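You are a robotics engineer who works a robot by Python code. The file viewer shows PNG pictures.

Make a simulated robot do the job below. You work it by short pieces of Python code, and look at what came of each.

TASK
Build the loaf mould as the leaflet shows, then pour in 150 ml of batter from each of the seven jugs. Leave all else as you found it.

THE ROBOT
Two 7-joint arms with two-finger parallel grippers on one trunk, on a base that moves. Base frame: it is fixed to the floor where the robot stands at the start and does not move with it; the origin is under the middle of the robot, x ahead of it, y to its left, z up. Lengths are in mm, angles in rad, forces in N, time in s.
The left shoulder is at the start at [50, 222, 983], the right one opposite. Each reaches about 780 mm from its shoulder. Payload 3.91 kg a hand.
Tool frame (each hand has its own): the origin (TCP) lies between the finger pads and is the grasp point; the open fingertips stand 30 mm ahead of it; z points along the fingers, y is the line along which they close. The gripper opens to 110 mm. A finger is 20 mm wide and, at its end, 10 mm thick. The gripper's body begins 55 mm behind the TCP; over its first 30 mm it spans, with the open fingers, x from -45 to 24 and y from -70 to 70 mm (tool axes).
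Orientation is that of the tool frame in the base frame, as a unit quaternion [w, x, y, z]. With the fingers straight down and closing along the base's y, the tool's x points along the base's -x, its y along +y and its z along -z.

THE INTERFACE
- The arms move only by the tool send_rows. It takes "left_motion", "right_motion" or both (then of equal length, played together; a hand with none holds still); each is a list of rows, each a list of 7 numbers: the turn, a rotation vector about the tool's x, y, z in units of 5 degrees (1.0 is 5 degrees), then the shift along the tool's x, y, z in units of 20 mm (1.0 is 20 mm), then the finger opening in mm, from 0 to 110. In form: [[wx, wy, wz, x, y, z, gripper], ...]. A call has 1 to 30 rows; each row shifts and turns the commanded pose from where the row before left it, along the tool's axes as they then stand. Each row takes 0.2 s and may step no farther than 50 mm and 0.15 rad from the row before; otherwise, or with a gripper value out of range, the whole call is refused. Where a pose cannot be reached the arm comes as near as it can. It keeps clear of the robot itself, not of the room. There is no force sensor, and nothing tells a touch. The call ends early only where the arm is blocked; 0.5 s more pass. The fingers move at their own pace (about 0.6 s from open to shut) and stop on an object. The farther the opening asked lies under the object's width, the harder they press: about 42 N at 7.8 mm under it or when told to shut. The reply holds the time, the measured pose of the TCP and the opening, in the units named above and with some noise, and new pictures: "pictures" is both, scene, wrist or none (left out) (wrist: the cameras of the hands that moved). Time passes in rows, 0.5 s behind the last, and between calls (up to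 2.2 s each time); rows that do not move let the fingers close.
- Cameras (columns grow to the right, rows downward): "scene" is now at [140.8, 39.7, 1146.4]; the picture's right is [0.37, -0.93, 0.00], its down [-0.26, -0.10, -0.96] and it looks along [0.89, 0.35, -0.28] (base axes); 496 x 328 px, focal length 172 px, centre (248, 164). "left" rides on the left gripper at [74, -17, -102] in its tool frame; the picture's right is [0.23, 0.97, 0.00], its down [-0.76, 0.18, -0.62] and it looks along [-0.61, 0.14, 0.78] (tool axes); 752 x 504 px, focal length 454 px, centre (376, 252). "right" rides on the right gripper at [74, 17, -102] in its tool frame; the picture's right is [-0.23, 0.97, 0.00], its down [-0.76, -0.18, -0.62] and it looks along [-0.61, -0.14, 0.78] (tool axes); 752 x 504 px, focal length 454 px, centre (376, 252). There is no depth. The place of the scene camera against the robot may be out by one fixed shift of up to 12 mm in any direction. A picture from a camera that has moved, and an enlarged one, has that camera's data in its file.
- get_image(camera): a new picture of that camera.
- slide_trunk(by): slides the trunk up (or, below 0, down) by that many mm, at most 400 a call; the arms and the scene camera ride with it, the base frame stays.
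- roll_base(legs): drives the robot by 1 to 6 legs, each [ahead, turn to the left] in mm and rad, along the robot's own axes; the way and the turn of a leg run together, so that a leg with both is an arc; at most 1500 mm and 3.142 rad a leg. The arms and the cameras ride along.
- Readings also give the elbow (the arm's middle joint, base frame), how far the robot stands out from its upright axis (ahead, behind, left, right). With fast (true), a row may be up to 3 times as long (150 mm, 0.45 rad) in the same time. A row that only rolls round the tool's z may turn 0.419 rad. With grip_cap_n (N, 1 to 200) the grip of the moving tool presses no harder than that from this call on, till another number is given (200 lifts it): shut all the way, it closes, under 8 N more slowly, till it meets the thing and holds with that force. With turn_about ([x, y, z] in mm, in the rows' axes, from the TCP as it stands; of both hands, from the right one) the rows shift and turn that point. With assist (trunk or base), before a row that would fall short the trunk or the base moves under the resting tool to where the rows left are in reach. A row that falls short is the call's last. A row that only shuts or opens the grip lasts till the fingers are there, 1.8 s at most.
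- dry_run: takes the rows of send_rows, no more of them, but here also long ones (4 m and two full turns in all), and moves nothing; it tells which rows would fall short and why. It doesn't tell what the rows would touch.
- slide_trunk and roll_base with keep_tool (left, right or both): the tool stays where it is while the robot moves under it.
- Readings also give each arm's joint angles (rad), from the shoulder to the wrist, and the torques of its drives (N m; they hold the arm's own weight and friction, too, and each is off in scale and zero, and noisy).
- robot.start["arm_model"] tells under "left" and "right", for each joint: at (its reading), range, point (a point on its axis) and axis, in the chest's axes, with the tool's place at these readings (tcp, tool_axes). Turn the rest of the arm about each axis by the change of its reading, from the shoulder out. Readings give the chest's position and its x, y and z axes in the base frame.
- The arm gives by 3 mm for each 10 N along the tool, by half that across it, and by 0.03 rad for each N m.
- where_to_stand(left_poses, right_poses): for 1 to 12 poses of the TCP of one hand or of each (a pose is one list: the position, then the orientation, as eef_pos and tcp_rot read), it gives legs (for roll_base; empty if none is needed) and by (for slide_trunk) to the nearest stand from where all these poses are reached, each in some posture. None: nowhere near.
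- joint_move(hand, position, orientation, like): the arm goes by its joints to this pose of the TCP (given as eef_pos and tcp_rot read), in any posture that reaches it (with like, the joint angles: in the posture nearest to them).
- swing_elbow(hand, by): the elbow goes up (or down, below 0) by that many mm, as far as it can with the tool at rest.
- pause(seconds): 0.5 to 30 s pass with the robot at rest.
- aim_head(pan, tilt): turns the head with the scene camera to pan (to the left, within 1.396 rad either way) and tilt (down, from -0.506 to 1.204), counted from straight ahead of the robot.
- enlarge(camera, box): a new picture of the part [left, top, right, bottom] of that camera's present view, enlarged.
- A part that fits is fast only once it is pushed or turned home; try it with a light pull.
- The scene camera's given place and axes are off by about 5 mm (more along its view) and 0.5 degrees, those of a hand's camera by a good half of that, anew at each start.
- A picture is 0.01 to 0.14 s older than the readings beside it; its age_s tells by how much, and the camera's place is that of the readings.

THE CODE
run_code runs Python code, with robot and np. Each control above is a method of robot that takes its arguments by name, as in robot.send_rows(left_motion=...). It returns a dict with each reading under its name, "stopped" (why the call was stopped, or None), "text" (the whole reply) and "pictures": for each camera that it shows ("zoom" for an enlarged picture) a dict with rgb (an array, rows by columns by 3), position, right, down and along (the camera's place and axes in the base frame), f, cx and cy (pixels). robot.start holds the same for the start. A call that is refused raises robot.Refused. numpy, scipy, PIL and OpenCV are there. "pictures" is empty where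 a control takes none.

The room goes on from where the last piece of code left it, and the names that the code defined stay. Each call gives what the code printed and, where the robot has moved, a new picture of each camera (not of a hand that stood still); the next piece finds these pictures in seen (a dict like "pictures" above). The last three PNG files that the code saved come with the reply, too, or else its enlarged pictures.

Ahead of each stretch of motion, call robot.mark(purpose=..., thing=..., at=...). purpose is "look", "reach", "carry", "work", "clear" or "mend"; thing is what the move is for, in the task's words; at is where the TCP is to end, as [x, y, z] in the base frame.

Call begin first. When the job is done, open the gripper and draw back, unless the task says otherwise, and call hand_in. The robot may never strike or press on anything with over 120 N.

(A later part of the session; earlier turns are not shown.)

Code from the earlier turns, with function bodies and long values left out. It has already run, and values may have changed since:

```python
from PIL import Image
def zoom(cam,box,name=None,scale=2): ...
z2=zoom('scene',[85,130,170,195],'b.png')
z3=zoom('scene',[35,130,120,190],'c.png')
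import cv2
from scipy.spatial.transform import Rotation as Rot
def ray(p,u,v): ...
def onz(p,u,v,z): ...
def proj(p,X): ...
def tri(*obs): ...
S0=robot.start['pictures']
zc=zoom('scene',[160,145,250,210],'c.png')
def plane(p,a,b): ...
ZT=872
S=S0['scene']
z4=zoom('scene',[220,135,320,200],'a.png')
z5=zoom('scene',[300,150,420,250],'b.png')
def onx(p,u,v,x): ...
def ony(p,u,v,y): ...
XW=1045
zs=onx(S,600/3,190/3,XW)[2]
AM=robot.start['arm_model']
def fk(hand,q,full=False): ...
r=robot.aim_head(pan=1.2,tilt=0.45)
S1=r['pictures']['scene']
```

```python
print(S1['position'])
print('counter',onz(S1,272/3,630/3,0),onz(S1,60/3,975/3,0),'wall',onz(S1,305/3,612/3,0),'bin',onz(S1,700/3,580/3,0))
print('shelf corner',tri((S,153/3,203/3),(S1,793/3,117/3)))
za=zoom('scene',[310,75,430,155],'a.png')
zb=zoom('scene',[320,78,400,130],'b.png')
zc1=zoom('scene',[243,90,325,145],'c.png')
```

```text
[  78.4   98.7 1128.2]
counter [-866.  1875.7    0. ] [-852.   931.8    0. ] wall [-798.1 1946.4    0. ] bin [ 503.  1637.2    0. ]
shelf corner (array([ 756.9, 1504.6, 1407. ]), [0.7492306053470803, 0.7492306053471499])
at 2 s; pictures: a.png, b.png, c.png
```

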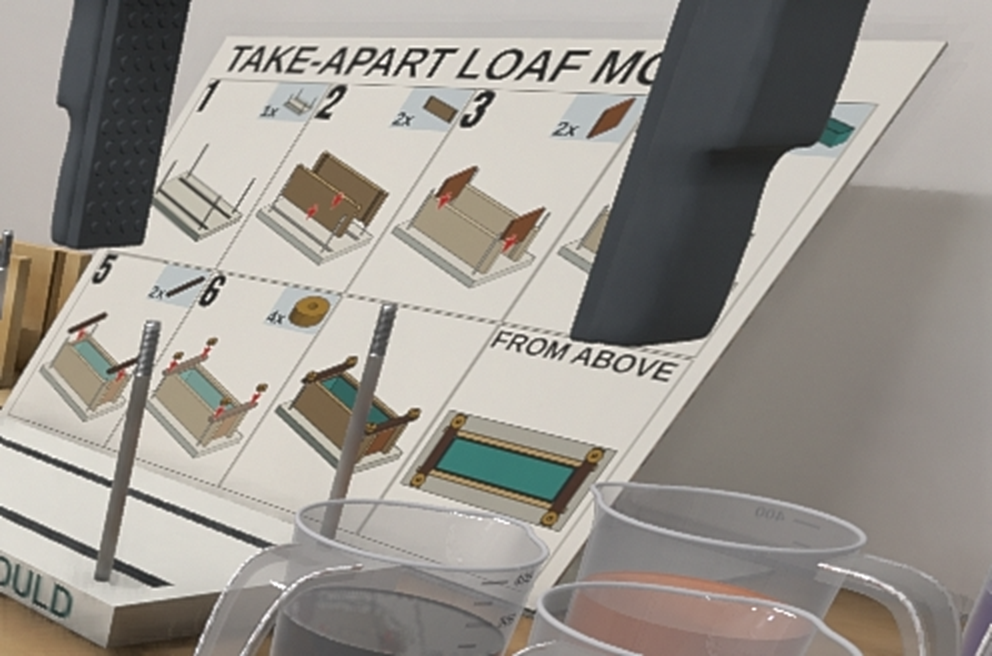

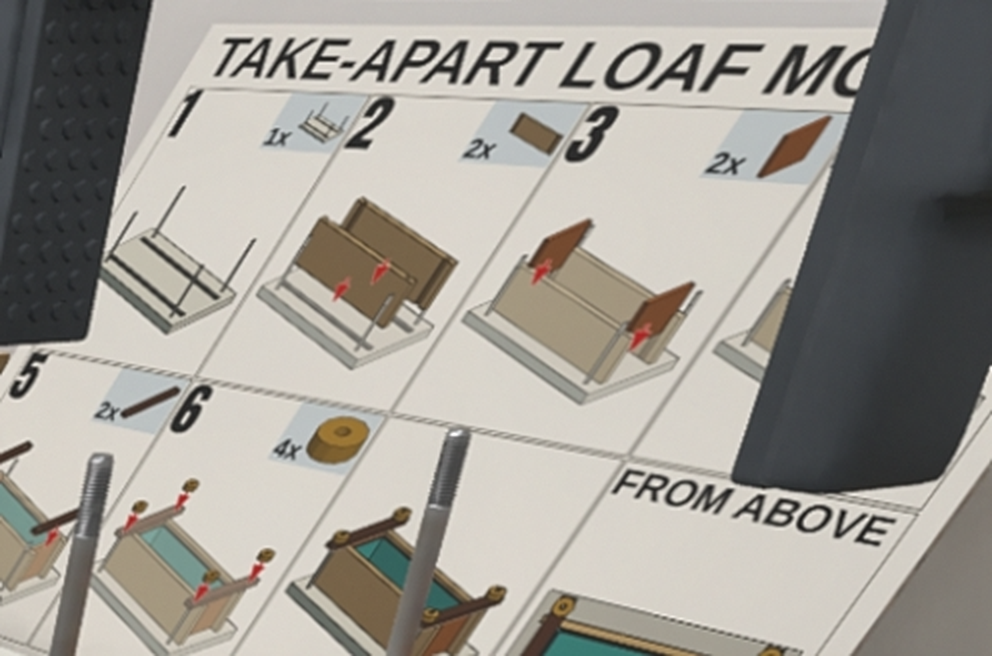

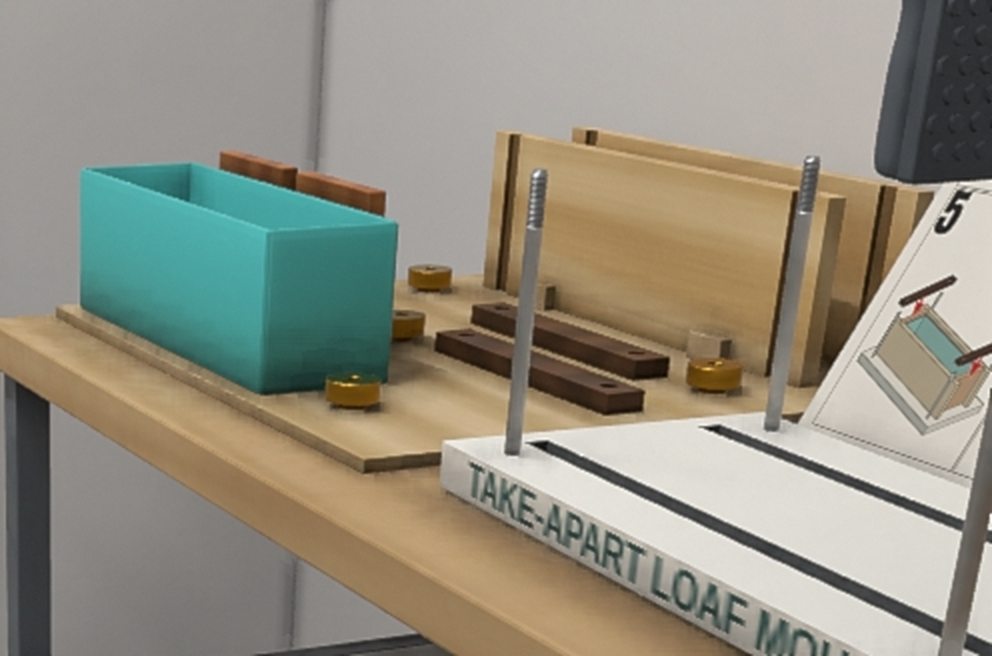

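```python
from scipy.optimize import least_squares
def Rz(a): return Rot.from_rotvec([0,0,a]).as_matrix()
def Rx(a): return Rot.from_rotvec([a,0,0]).as_matrix()
def Ry(a): return Rot.from_rotvec([0,a,0]).as_matrix()
D=np.deg2rad
def Rdown(psi):
    # fingers down, tool x (camera side) pointing along azimuth psi
    x=np.array([np.cos(psi),np.sin(psi),0]);z=np.array([0,0,-1.]);return np.array([x,np.cross(z,x),z]).T
LO=np.array(AM['left']['range'])[:,0];HI=np.array(AM['left']['range'])[:,1]
def Ra(ax,a):
    c,s=np.cos(a),np.sin(a)
    if ax==0: return np.array([[1,0,0],[0,c,-s],[0,s,c]])
    if ax==1: return np.array([[c,0,s],[0,1,0],[-s,0,c]])
    return np.array([[c,-s,0],[s,c,0],[0,0,1]])
def ik_all(hand,P,R,n=72):
    # P,R in chest frame; returns list of (margin,q,elbow)
    sg=1 if hand=='left' else -1
    Sh=np.array([50,sg*222.2,0]);W=P-190*R[:,2];v=W-Sh;d=np.linalg.norm(v)
    a=np.hypot(297.6,20);b=np.hypot(288,20)
    if d>a+b-0.01: return []
    ang=np.arccos((a*a+b*b-d*d)/(2*a*b)); q4=np.pi-ang+np.arctan2(20,297.6)+np.arctan2(20,288)
    q4b=np.pi-ang-np.arctan2(20,297.6)-np.arctan2(20,288)
    E0=np.array([20,0,-297.6]);out=[]
    for q4 in (q4,q4b):
        w0=E0+Ra(1,-q4)@np.array([-20,0,-288.])
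        if abs(np.linalg.norm(w0)-d)>0.5: continue
        R0=Rot.align_vectors([v],[w0])[0].as_matrix()
        for ph in np.linspace(0,2*np.pi,n,endpoint=False):
            R3=Rot.from_rotvec(v/d*ph).as_matrix()@R0
            e=Rot.from_matrix(R3).as_euler('YXZ')
            for e1,e2,e3 in (e,(e[0]+np.pi,np.pi-e[1],e[2]+np.pi)):
                R47=(R3@Ra(1,-q4)).T@R@np.diag([-1,1,-1.])
                f=Rot.from_matrix(R47).as_euler('ZYZ')
                for f1,f2,f3 in (f,(f[0]+np.pi,-f[1],f[2]+np.pi)):
                    q=np.array([-e1,sg*e2,sg*e3,q4,sg*f1,-f2,sg*f3]);mid=(LO+HI)/2
                    q=(q-mid+np.pi)%(2*np.pi)-np.pi+mid
                    m=np.minimum(q-LO,HI-q).min()
                    if m>0: out.append((m,q,Sh+R3@E0))
    return sorted(out,key=lambda t:-t[0])
import warnings;warnings.filterwarnings('ignore')
for h in ('left','right'):
    P,R_=fk(h,AM[h]['at']);s=ik_all(h,P,R_);print(len(s),np.round(s[0][1],2).tolist(),fk(h,s[0][1])[0]-P)
def tochest(stand,P,R):
    cx,cy,th,zc=stand;Q=Rz(-th);return Q@(np.array(P,float)-[cx,cy,zc]),Q@R
pts={'side1':([883,1190,965],90),'side2':([930,1190,965],90),'side2up':([930,1190,1040],90),'gr1':([635,750,975],90),'gr2':([725,750,975],90),'gr2up':([725,750,1120],90),'end':([720,1300,950],90),'liner':([630,1240,950],90),'nutA':([838,1354,915],0),'nutB':([623,1064,915],0),'st1':([600,600,1030],0),'st2':([750,597,1030],0),'st3':([617,901,1030],0)}
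for stand in [(190,1000,D(-50),1200),(190,950,D(-45),1200),(190,1000,D(-60),1200),(190,1000,D(-60),1240)]:
    print(stand)
    for k,(P,ps) in pts.items():
        res=[]
        for psi in (ps,ps+180):
            s=ik_all('left',*tochest(stand,P,Rdown(D(psi))),n=36)
            res.append((round(s[0][0],2),np.round(s[0][1],1).tolist()) if s else None)
        print('  ',k,res)
```

```text
14 [-0.05, 2.43, 0.54, 1.61, 2.49, -1.84, 0.45] [0.  0.1 0. ]
27 [2.65, -0.05, -2.24, 1.07, -0.35, 1.7, -2.34] [-0.  -0.1  0.1]
(190, 1000, np.float64(-0.8726646259971648), 1200)
   side1 [(np.float64(0.77), [0.1, 1.7, -0.6, 1.2, 1.9, -1.2, -1.1]), (np.float64(0.77), [0.1, 1.7, -0.6, 1.2, 1.9, -1.2, 2.0])]
   side2 [(np.float64(0.65), [1.6, 0.6, 1.9, 0.9, 1.3, 1.4, 1.0]), (np.float64(0.65), [1.6, 0.6, 1.9, 0.9, 1.3, 1.4, -2.2])]
   side2up [(np.float64(0.63), [-0.5, 1.9, -0.1, 0.9, 2.2, -1.3, -1.4]), (np.float64(0.63), [-0.5, 1.9, -0.1, 0.9, 2.2, -1.3, 1.8])]
   gr1 [(np.float64(0.6), [1.8, 0.7, -2.0, 1.6, 1.7, -1.3, 0.2]), (np.float64(0.6), [1.8, 0.7, -2.0, 1.6, -1.4, 1.3, 0.2])]
   gr2 [(np.float64(0.62), [1.7, 0.7, -1.8, 1.3, 1.7, -1.4, -0.1]), (np.float64(0.62), [1.7, 0.7, -1.8, 1.3, -1.5, 1.4, -0.1])]
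   gr2up [(np.float64(0.47), [2.1, 0.6, -2.0, 1.2, 2.0, -1.5, -0.2]), (np.float64(0.47), [2.1, 0.6, -2.0, 1.2, -1.1, 1.5, -0.2])]
   end [(np.float64(0.67), [2.3, 0.7, 1.9, 1.8, 1.1, 0.8, 0.2]), (np.float64(0.67), [2.3, 0.7, 1.9, 1.8, -2.1, -0.8, 0.2])]
   liner [(np.float64(0.23), [2.6, 0.6, 1.9, 2.3, 1.2, 0.4, 0.0]), (np.float64(0.23), [2.6, 0.6, 1.9, 2.3, -2.0, -0.4, 0.0])]
   nutA [(np.float64(0.71), [0.8, 1.9, -1.6, 1.1, -1.0, 1.0, -0.0]), (np.float64(0.71), [1.1, 1.9, -1.7, 1.1, 2.0, -1.1, 0.0])]
   nutB [(np.float64(0.12), [-0.6, 0.9, 0.5, 2.4, 1.1, -1.8, -1.9]), (np.float64(0.12), [-0.6, 0.9, 0.5, 2.4, 1.1, -1.8, 1.3])]
   st1 [(np.float64(0.51), [1.7, 0.1, -1.9, 0.9, 1.9, -1.5, -1.5]), (np.float64(0.51), [1.7, 0.1, -1.9, 0.9, 1.9, -1.5, 1.6])]
   st2 [None, None]
   st3 [(np.float64(0.32), [1.7, 1.2, -1.7, 2.2, 1.6, -1.6, -1.3]), (np.float64(0.32), [1.7, 1.2, -1.7, 2.2, 1.6, -1.6, 1.9])]
(190, 950, np.float64(-0.7853981633974483), 1200)
   side1 [(np.float64(0.75), [-0.3, 1.7, -0.1, 1.1, 1.9, -1.3, -1.3]), (np.float64(0.75), [-0.3, 1.7, -0.1, 1.1, -1.2, 1.3, -1.3])]
   side2 [(np.float64(0.62), [1.6, 0.7, 1.9, 0.7, 1.3, 1.4, 1.0]), (np.float64(0.62), [1.6, 0.7, 1.9, 0.7, -1.8, -1.4, 1.0])]
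   side2up [(np.float64(0.59), [1.9, 0.7, 2.0, 0.7, -2.2, -1.4, -2.1]), (np.float64(0.59), [1.9, 0.7, 2.0, 0.7, -2.2, -1.4, 1.1])]
   gr1 [(np.float64(0.6), [1.8, 0.7, -2.0, 1.7, 1.7, -1.3, 0.2]), (np.float64(0.6), [1.8, 0.7, -2.0, 1.7, -1.4, 1.3, 0.2])]
   gr2 [(np.float64(0.62), [1.7, 0.7, -1.8, 1.4, 1.7, -1.4, -0.1]), (np.float64(0.62), [1.7, 0.7, -1.8, 1.4, -1.5, 1.4, -0.1])]
   gr2up [(np.float64(0.48), [2.1, 0.6, -2.0, 1.3, 2.0, -1.5, -0.2]), (np.float64(0.48), [2.1, 0.6, -2.0, 1.3, -1.1, 1.5, -0.2])]
   end [(np.float64(0.75), [1.8, 0.6, 1.8, 1.7, 1.5, 1.2, 0.1]), (np.float64(0.75), [1.8, 0.6, 1.8, 1.7, -1.7, -1.2, 0.1])]
   liner [(np.float64(0.33), [2.6, 0.6, 1.9, 2.2, 1.0, 0.4, 0.1]), (np.float64(0.33), [2.6, 0.6, 1.9, 2.2, -2.1, -0.4, 0.1])]
   nutA [(np.float64(0.84), [0.9, 1.7, -1.6, 0.9, -1.1, 1.1, -0.2]), (np.float64(0.77), [0.9, 1.7, -1.6, 0.9, 2.1, -1.1, -0.2])]
   nutB [(np.float64(0.15), [-0.7, 0.9, 0.6, 2.4, 1.1, -1.8, -2.0]), (np.float64(0.15), [-0.7, 0.9, 0.6, 2.4, 1.1, -1.8, 1.1])]
   st1 [(np.float64(0.57), [1.8, 0.2, -1.9, 1.1, 1.9, -1.4, -1.5]), (np.float64(0.57), [1.8, 0.2, -1.9, 1.1, 1.9, -1.4, 1.7])]
   st2 [None, None]
   st3 [(np.float64(0.27), [1.3, 1.2, -1.2, 2.2, 1.6, -1.7, -1.4]), (np.float64(0.27), [1.3, 1.2, -1.2, 2.2, 1.6, -1.7, 1.8])]
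(190, 1000, np.float64(-1.0471975511965976), 1200)
   side1 [(np.float64(0.74), [1.8, 0.7, 1.8, 1.3, 1.3, 1.2, 0.7]), (np.float64(0.74), [1.8, 0.7, 1.8, 1.3, -1.9, -1.2, 0.7])]
   side2 [(np.float64(0.76), [0.3, 1.8, -1.0, 1.0, -1.0, 1.2, 1.7]), (np.float64(0.76), [0.3, 1.8, -1.0, 1.0, -1.0, 1.2, -1.4])]
   side2up [(np.float64(0.71), [2.1, 0.8, 1.8, 1.0, 0.9, 1.3, 1.0]), (np.float64(0.71), [2.1, 0.8, 1.8, 1.0, 0.9, 1.3, -2.2])]
   gr1 [(np.float64(0.64), [1.8, 1.0, -1.9, 1.8, 1.6, -1.3, 0.3]), (np.float64(0.64), [1.8, 1.0, -1.9, 1.8, -1.5, 1.3, 0.3])]
   gr2 [(np.float64(0.58), [1.6, 1.0, -1.8, 1.5, 1.6, -1.4, -0.0]), (np.float64(0.58), [1.6, 1.0, -1.8, 1.5, -1.5, 1.4, -0.0])]
   gr2up [(np.float64(0.44), [2.2, 0.9, -2.1, 1.5, 1.9, -1.6, -0.1]), (np.float64(0.44), [2.2, 0.9, -2.1, 1.5, -1.2, 1.6, -0.1])]
   end [(np.float64(0.71), [2.2, 0.9, 1.6, 1.8, 1.2, 0.9, 0.1]), (np.float64(0.71), [2.2, 0.9, 1.6, 1.8, -1.9, -0.9, 0.1])]
   liner [(np.float64(0.26), [2.6, 0.7, 1.6, 2.3, 1.3, 0.6, -0.2]), (np.float64(0.26), [2.6, 0.7, 1.6, 2.3, -1.8, -0.6, -0.2])]
   nutA [(np.float64(0.73), [2.1, 1.2, 1.8, 1.1, 1.0, 1.1, -1.0]), (np.float64(0.73), [2.1, 1.2, 1.8, 1.1, 1.0, 1.1, 2.1])]
   nutB [(np.float64(0.06), [-0.9, 0.6, 0.9, 2.5, 1.0, -1.8, -2.0]), (np.float64(0.06), [-0.9, 0.6, 0.9, 2.5, 1.0, -1.8, 1.1])]
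   st1 [(np.float64(0.56), [1.8, 0.4, -1.9, 1.2, 1.8, -1.4, -1.4]), (np.float64(0.56), [1.8, 0.4, -1.9, 1.2, 1.8, -1.4, 1.8])]
   st2 [(np.float64(0.35), [1.6, 0.3, -1.3, 0.4, 1.3, -1.7, -2.0]), (np.float64(0.35), [1.6, 0.3, -1.3, 0.4, 1.3, -1.7, 1.1])]
   st3 [(np.float64(0.19), [0.9, 1.5, -0.8, 2.3, 1.6, -1.7, -1.3]), (np.float64(0.19), [0.9, 1.5, -0.8, 2.3, 1.6, -1.7, 1.9])]
(190, 1000, np.float64(-1.0471975511965976), 1240)
   side1 [(np.float64(0.7), [1.5, 0.7, 1.9, 1.3, 1.5, 1.3, 0.7]), (np.float64(0.7), [1.5, 0.7, 1.9, 1.3, -1.6, -1.3, 0.7])]
   side2 [(np.float64(0.84), [0.2, 1.7, -1.0, 0.9, -0.9, 1.1, 1.7]), (np.float64(0.84), [0.2, 1.7, -1.0, 0.9, -0.9, 1.1, -1.4])]
   side2up [(np.float64(0.71), [0.3, 1.9, -0.9, 1.0, -1.0, 1.3, 1.7]), (np.float64(0.71), [0.3, 1.9, -0.9, 1.0, -1.0, 1.3, -1.4])]
   gr1 [(np.float64(0.65), [1.6, 0.9, -1.9, 1.8, 1.6, -1.3, 0.3]), (np.float64(0.65), [1.6, 0.9, -1.9, 1.8, -1.6, 1.3, 0.3])]
   gr2 [(np.float64(0.65), [1.5, 1.0, -1.7, 1.5, 1.6, -1.4, -0.0]), (np.float64(0.65), [1.5, 1.0, -1.7, 1.5, -1.6, 1.4, -0.0])]
   gr2up [(np.float64(0.46), [2.1, 0.9, -2.1, 1.5, 1.9, -1.5, -0.1]), (np.float64(0.46), [2.1, 0.9, -2.1, 1.5, -1.3, 1.5, -0.1])]
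   end [(np.float64(0.74), [2.0, 0.9, 1.8, 1.8, 1.4, 1.0, 0.0]), (np.float64(0.74), [2.0, 0.9, 1.8, 1.8, -1.7, -1.0, 0.0])]
   liner [(np.float64(0.3), [2.6, 0.9, 1.6, 2.2, 1.5, 0.5, -0.4]), (np.float64(0.3), [2.6, 0.9, 1.6, 2.2, -1.7, -0.5, -0.4])]
   nutA [(np.float64(0.77), [-0.2, 1.8, -1.6, 1.0, 0.3, 0.8, -0.7]), (np.float64(0.67), [2.3, 1.3, 1.9, 1.0, 0.7, 0.9, 2.2])]
   nutB [(np.float64(0.13), [-0.8, 0.5, 0.7, 2.4, 0.8, -1.8, -2.1]), (np.float64(0.13), [-0.8, 0.5, 0.7, 2.4, 0.8, -1.8, 1.0])]
   st1 [(np.float64(0.63), [1.7, 0.4, -1.9, 1.2, 1.8, -1.4, -1.4]), (np.float64(0.63), [1.7, 0.4, -1.9, 1.2, 1.8, -1.4, 1.8])]
   st2 [(np.float64(0.35), [1.4, 0.3, -0.9, 0.4, 1.0, -1.6, -2.0]), (np.float64(0.35), [1.4, 0.3, -0.9, 0.4, 1.0, -1.6, 1.1])]
   st3 [(np.float64(0.19), [0.2, 1.3, -0.2, 2.3, 1.4, -1.8, -1.3]), (np.float64(0.19), [0.2, 1.3, -0.2, 2.3, 1.4, -1.8, 1.8])]
at 2 s; pictures: none, as the robot has not moved
```

```python
robot.mark(purpose='reach',thing='loaf mould parts',at=[520,1220,1335])
r=robot.slide_trunk(by=220)
r=robot.roll_base(legs=[[0,1.370],[938,0],[0,-1.370]])
print(r['stopped'])
r=robot.aim_head(pan=0.1,tilt=0.8)
print(r['text'])
S2=r['pictures']['scene']
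Image.fromarray(S2['rgb']).resize((1488,984),Image.LANCZOS).save('a.png')
```

```text
None
time: 18.3
left_eef_pos: [550.9, 1206.9, 1334.3]
left_tcp_rot: [0.001, 0.018, 1.0, -0.001]
left_gripper_width: 110.1
left_joint angles: [-0.096, 2.381, 0.632, 1.607, 2.447, -1.874, 0.494]
left_joint torques: [6.17, 4.9, 3.15, -3.87, 0.04, -0.09, 0.02]
left_elbow: [313.5, 1333.1, 1423.3]
right_eef_pos: [612.6, 912.3, 1324.5]
right_tcp_rot: [0.0, 0.017, 1.0, 0.001]
right_gripper_width: 110.2
right_joint angles: [2.204, 0.063, -1.41, 1.068, -1.065, 2.012, -1.967]
right_joint torques: [10.92, 2.35, 3.4, -1.44, 0.0, -0.06, -0.13]
right_elbow: [490.6, 688.8, 1382.2]
trunk travel left (down, up): [-445.0, 37.0]
robot x, y, heading: [208.8, 916.1, -0.033]
stands out: [449.0, 293.0, 493.0, 293.0]
chest position: [209.3, 918.2, 1202.9]
chest axes: [[0.9994, -0.0349, 0.0], [0.0349, 0.9994, 0.0], [0.0, 0.0, 1.0]]
head pan, tilt: [0.099, 0.799]
at 18 s; pictures: scene, right, left, a.png
```

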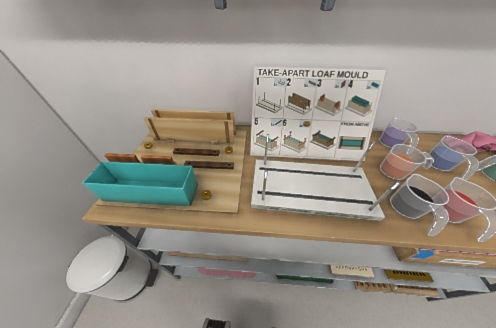

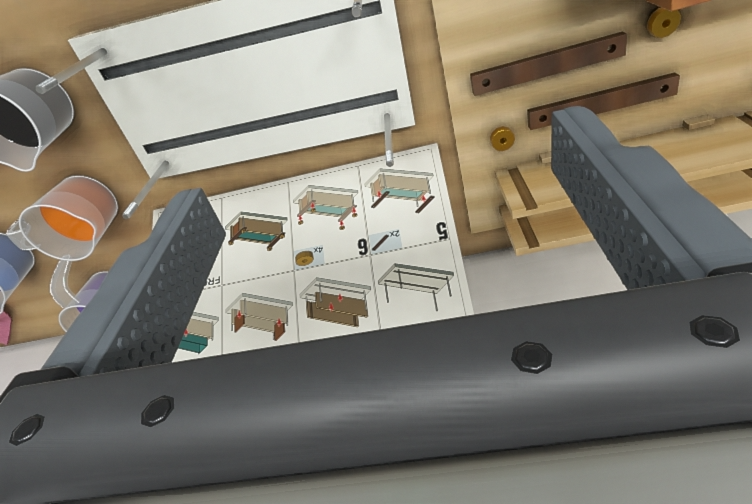

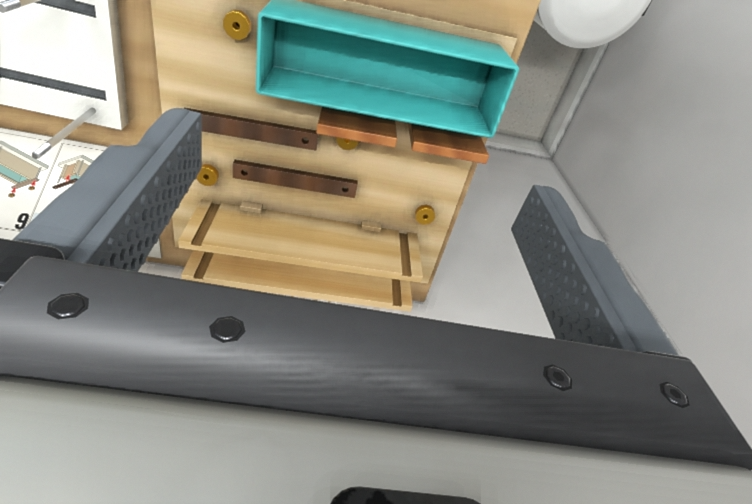

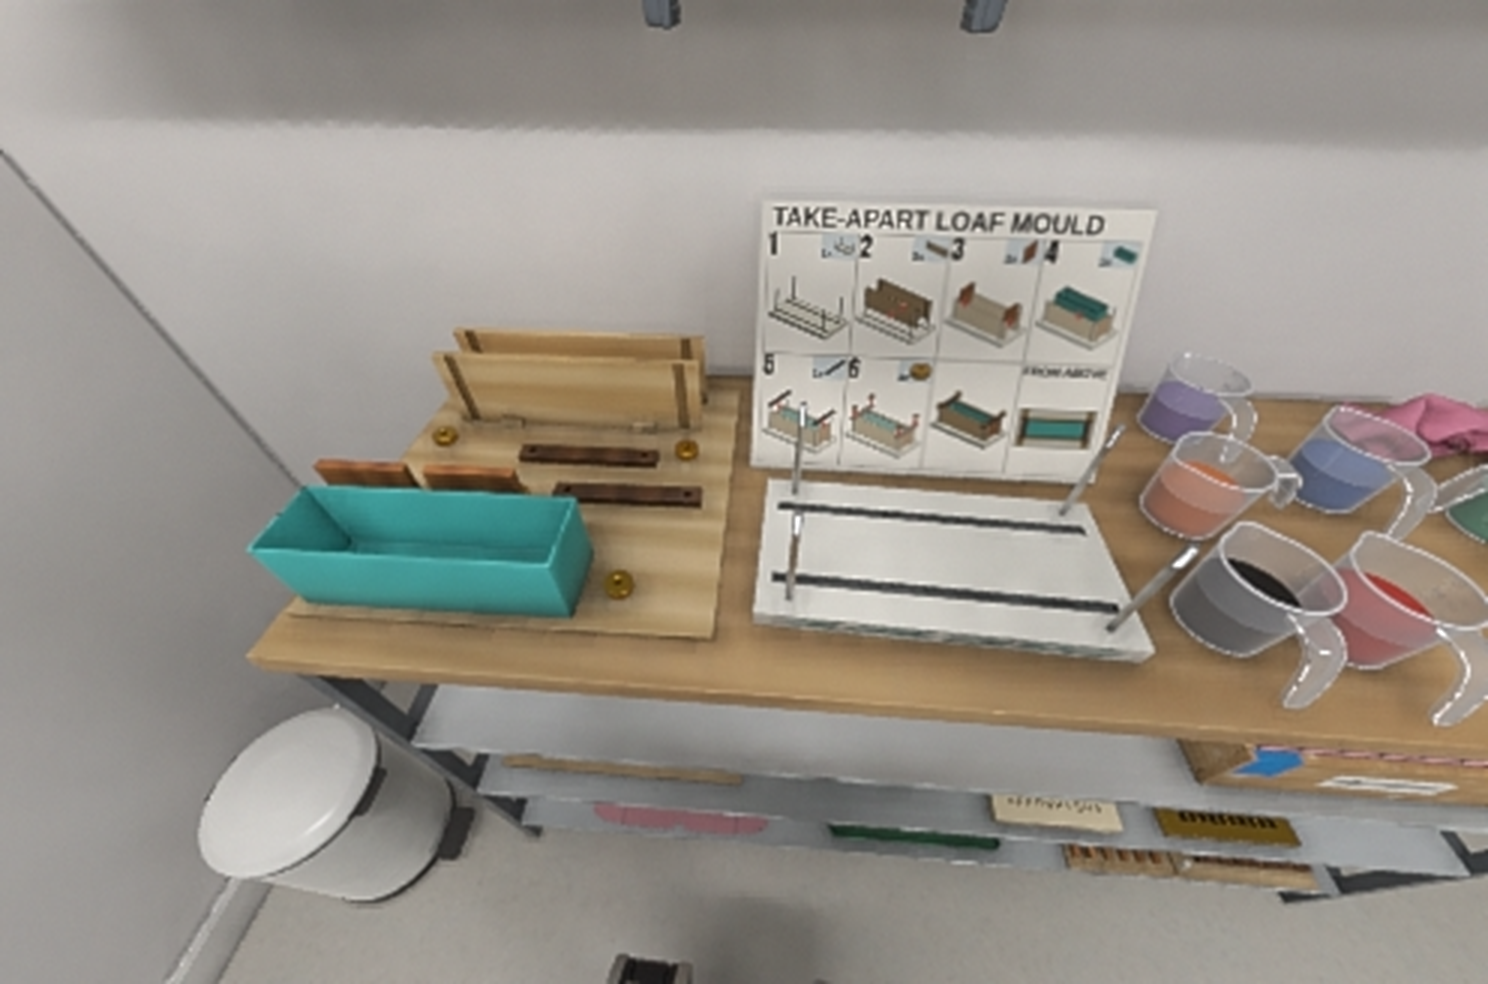

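```python
import time, pickle
def mosaic(cam,box,k):
    W,H=(496,328) if cam=='scene' else (752,504)
    base=robot.get_image(camera=cam)['pictures'][cam]
    tw=int(W/k);th=int(H/k)
    l,t,r_,b=box
    out=np.zeros((int((b-t)*k),int((r_-l)*k),3),np.float32);wt=np.zeros(out.shape[:2],np.float32)
    P=dict(base);P['f']=base['f']*k;P['cx']=(base['cx']-l)*k;P['cy']=(base['cy']-t)*k
    nx=max(1,int(np.ceil((r_-l-4)/(tw-4))));ny=max(1,int(np.ceil((b-t-4)/(th-4))))
    for x in np.linspace(l,max(l,r_-tw),nx):
        for y in np.linspace(t,max(t,b-th),ny):
            x0=int(min(x,W-tw));y0=int(min(y,H-th))
            p=robot.enlarge(camera=cam,box=[x0,y0,x0+tw,y0+th])['pictures']['zoom']
            s=P['f']/p['f']
            M=np.array([[s,0,P['cx']-s*p['cx']+(s-1)*0.5],[0,s,P['cy']-s*p['cy']+(s-1)*0.5]])
            m=np.zeros(p['rgb'].shape[:2],np.float32)+1e-3;m[3:-3,3:-3]=1
            w=cv2.warpAffine(m,M,out.shape[1::-1]);im=cv2.warpAffine(p['rgb'].astype(np.float32),M,out.shape[1::-1],flags=cv2.INTER_CUBIC,borderMode=cv2.BORDER_REPLICATE)
            out+=im*w[...,None];wt+=w
    P['rgb']=np.clip(out/np.maximum(wt,1e-6)[...,None],0,255).astype(np.uint8);P['cam']=cam
    return P
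t0=time.time()
M2s=mosaic('scene',[75,60,496,245],6)
print(time.time()-t0)
M2r=mosaic('right',[0,0,752,370],4)
M2l=mosaic('left',[0,0,560,320],4)
print(time.time()-t0)
Image.fromarray(M2s['rgb'][:,:1100]).save('a.png');Image.fromarray(M2s['rgb'][:,1000:2000]).save('b.png');Image.fromarray(M2l['rgb'][:,560:2140]).save('c.png')
```

```text
23.47659397125244
61.00437545776367
at 18 s; pictures: a.png, b.png, c.png
```

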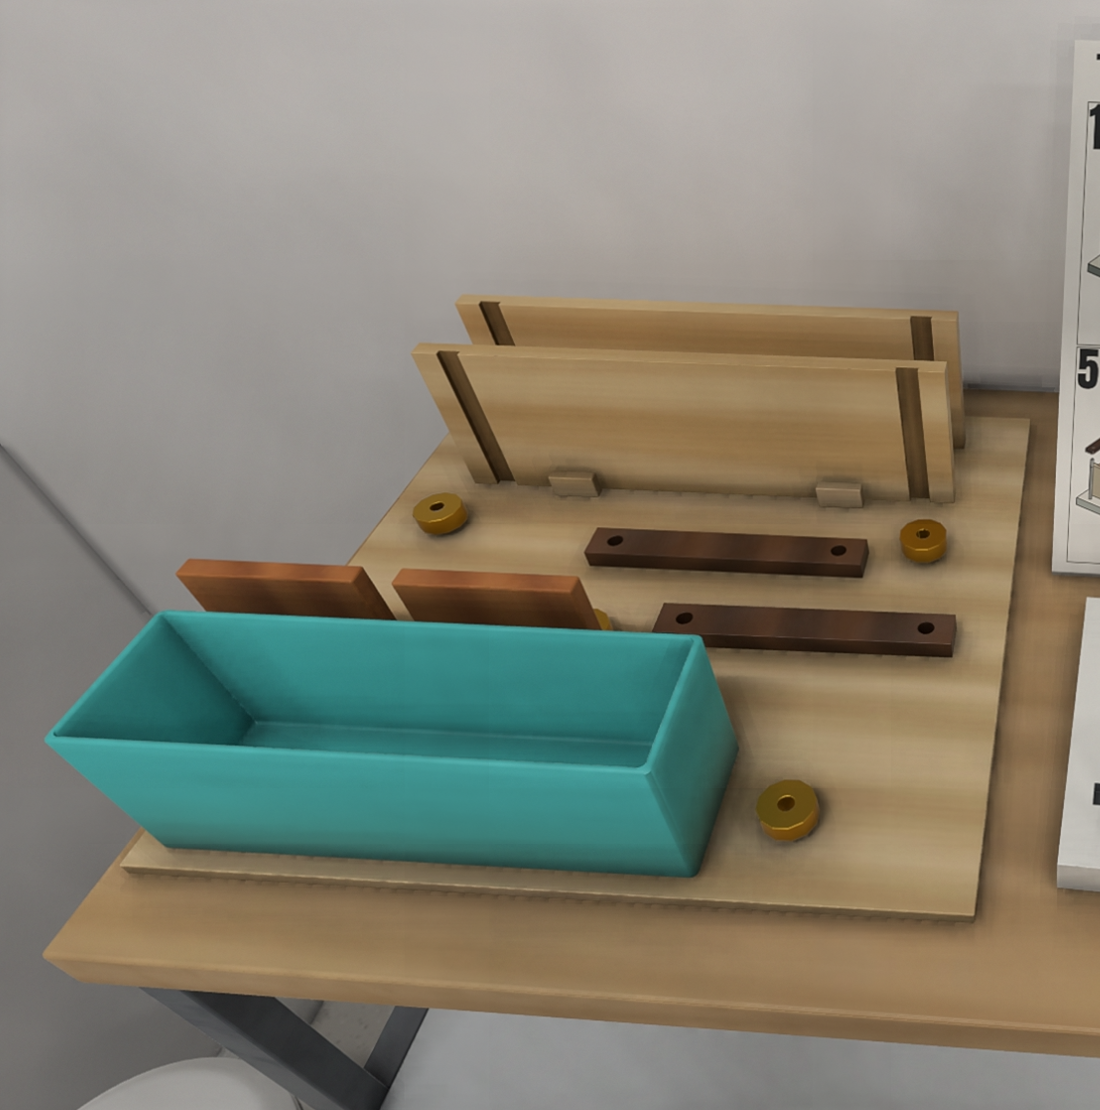

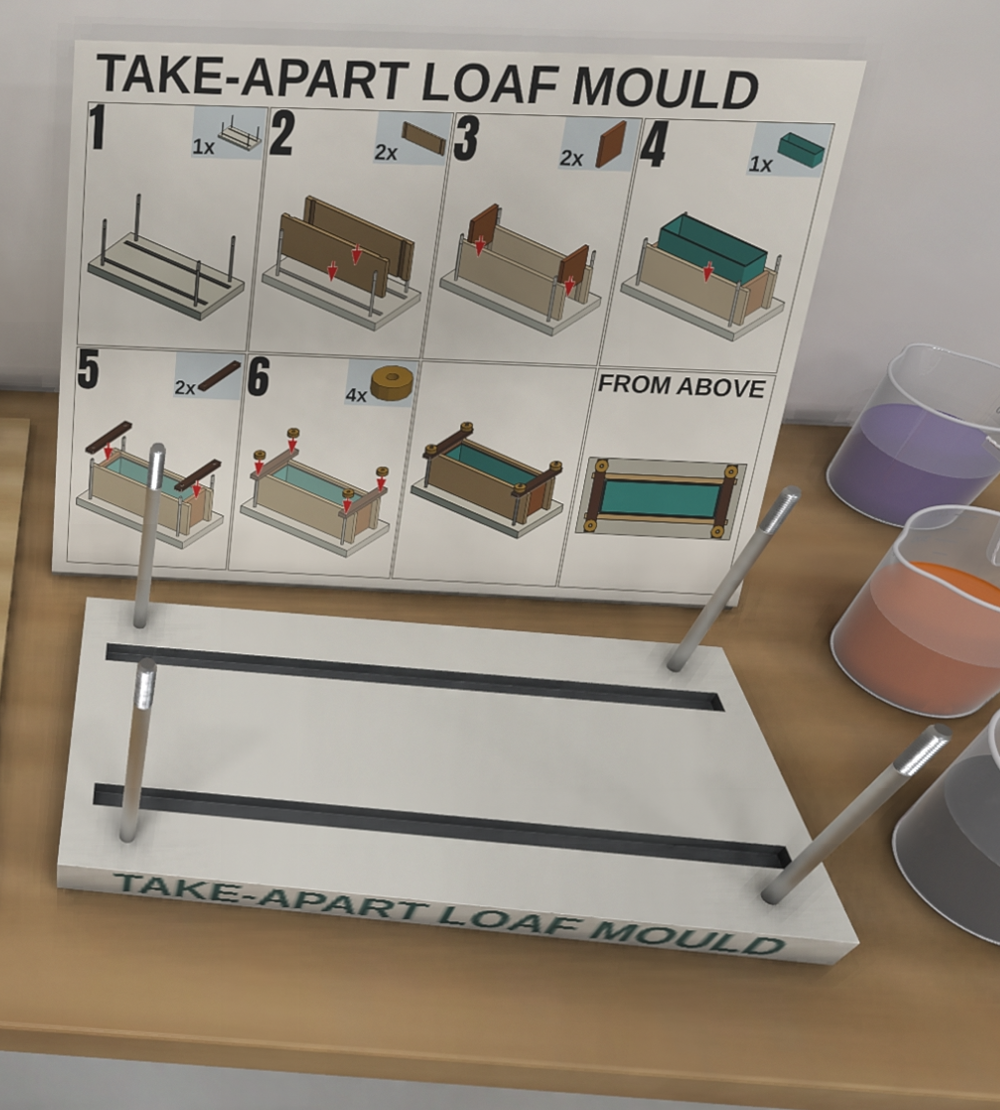

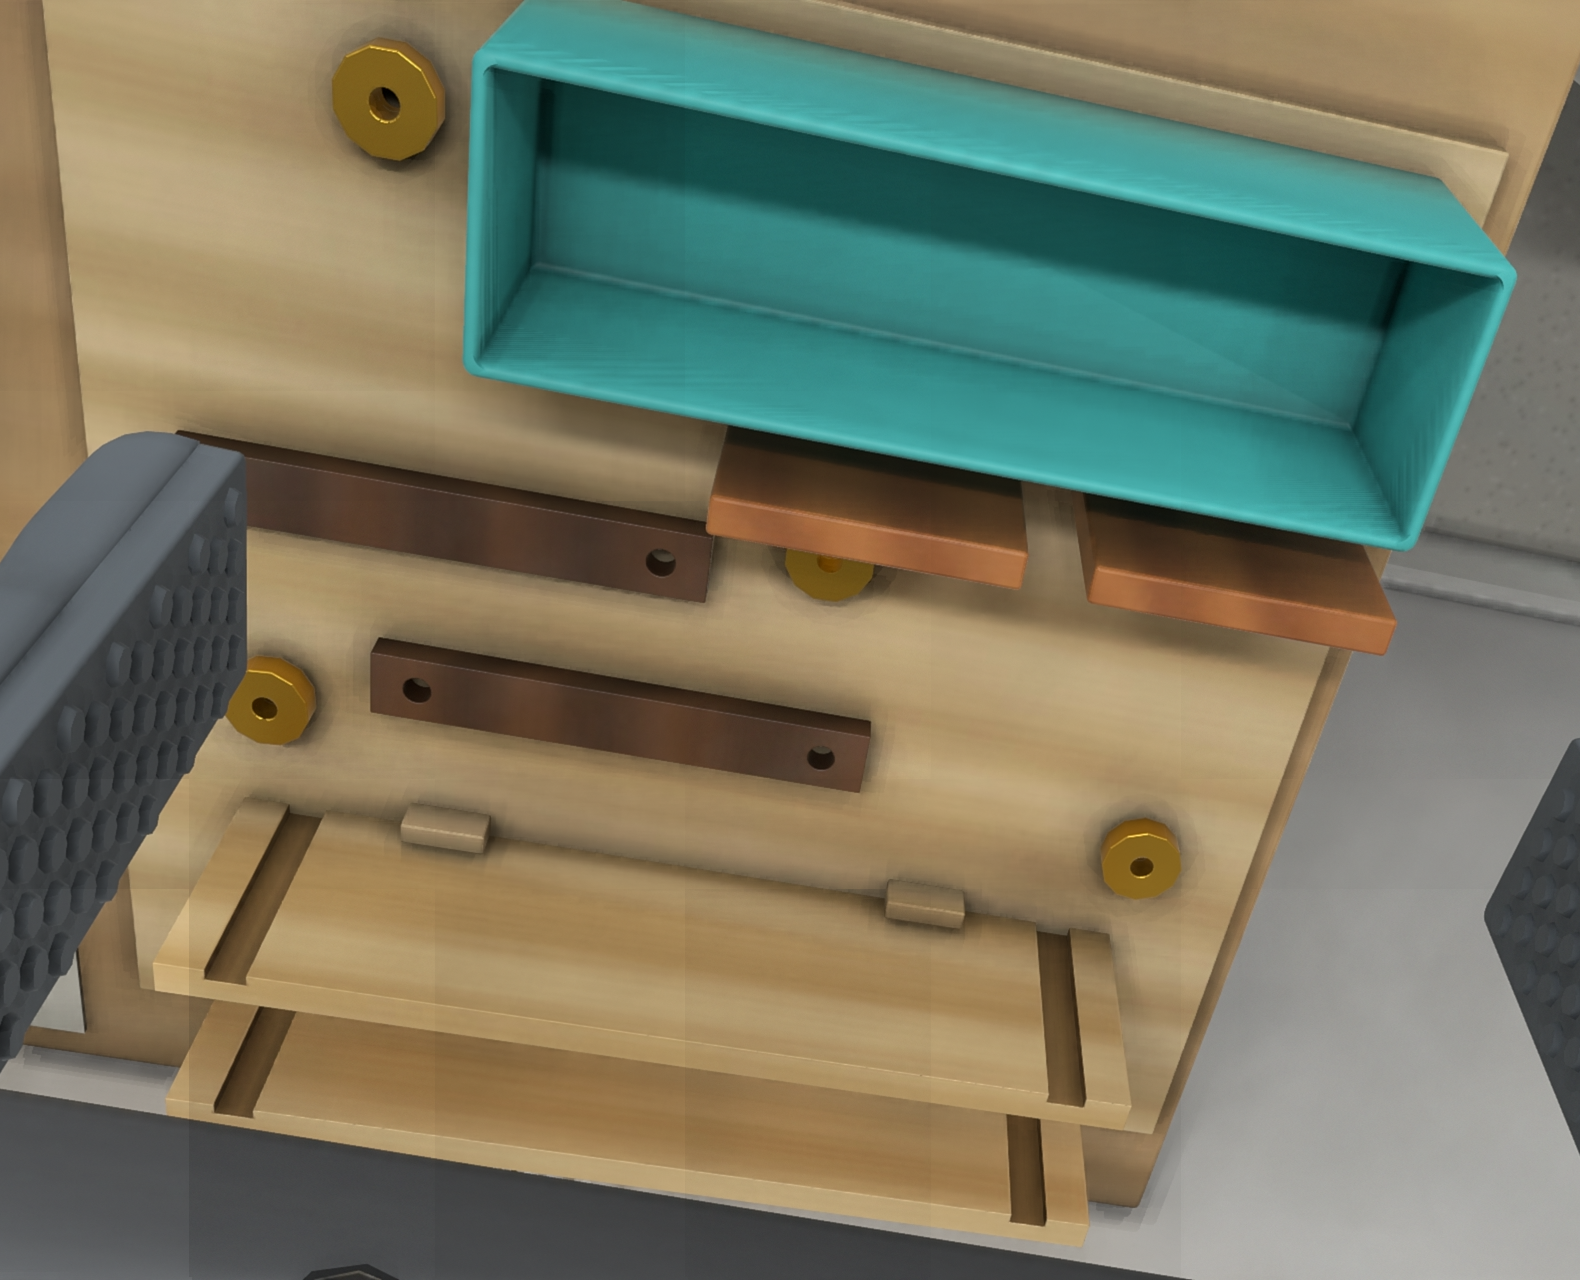

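```python
Image.fromarray(M2r['rgb'][:1000,200:1800]).save('a.png');Image.fromarray(M2r['rgb'][:1100,1600:3008]).save('b.png');Image.fromarray(M2l['rgb'][:800,:800]).save('c.png')
R2=r
```

```text
at 18 s; pictures: a.png, b.png, c.png
```

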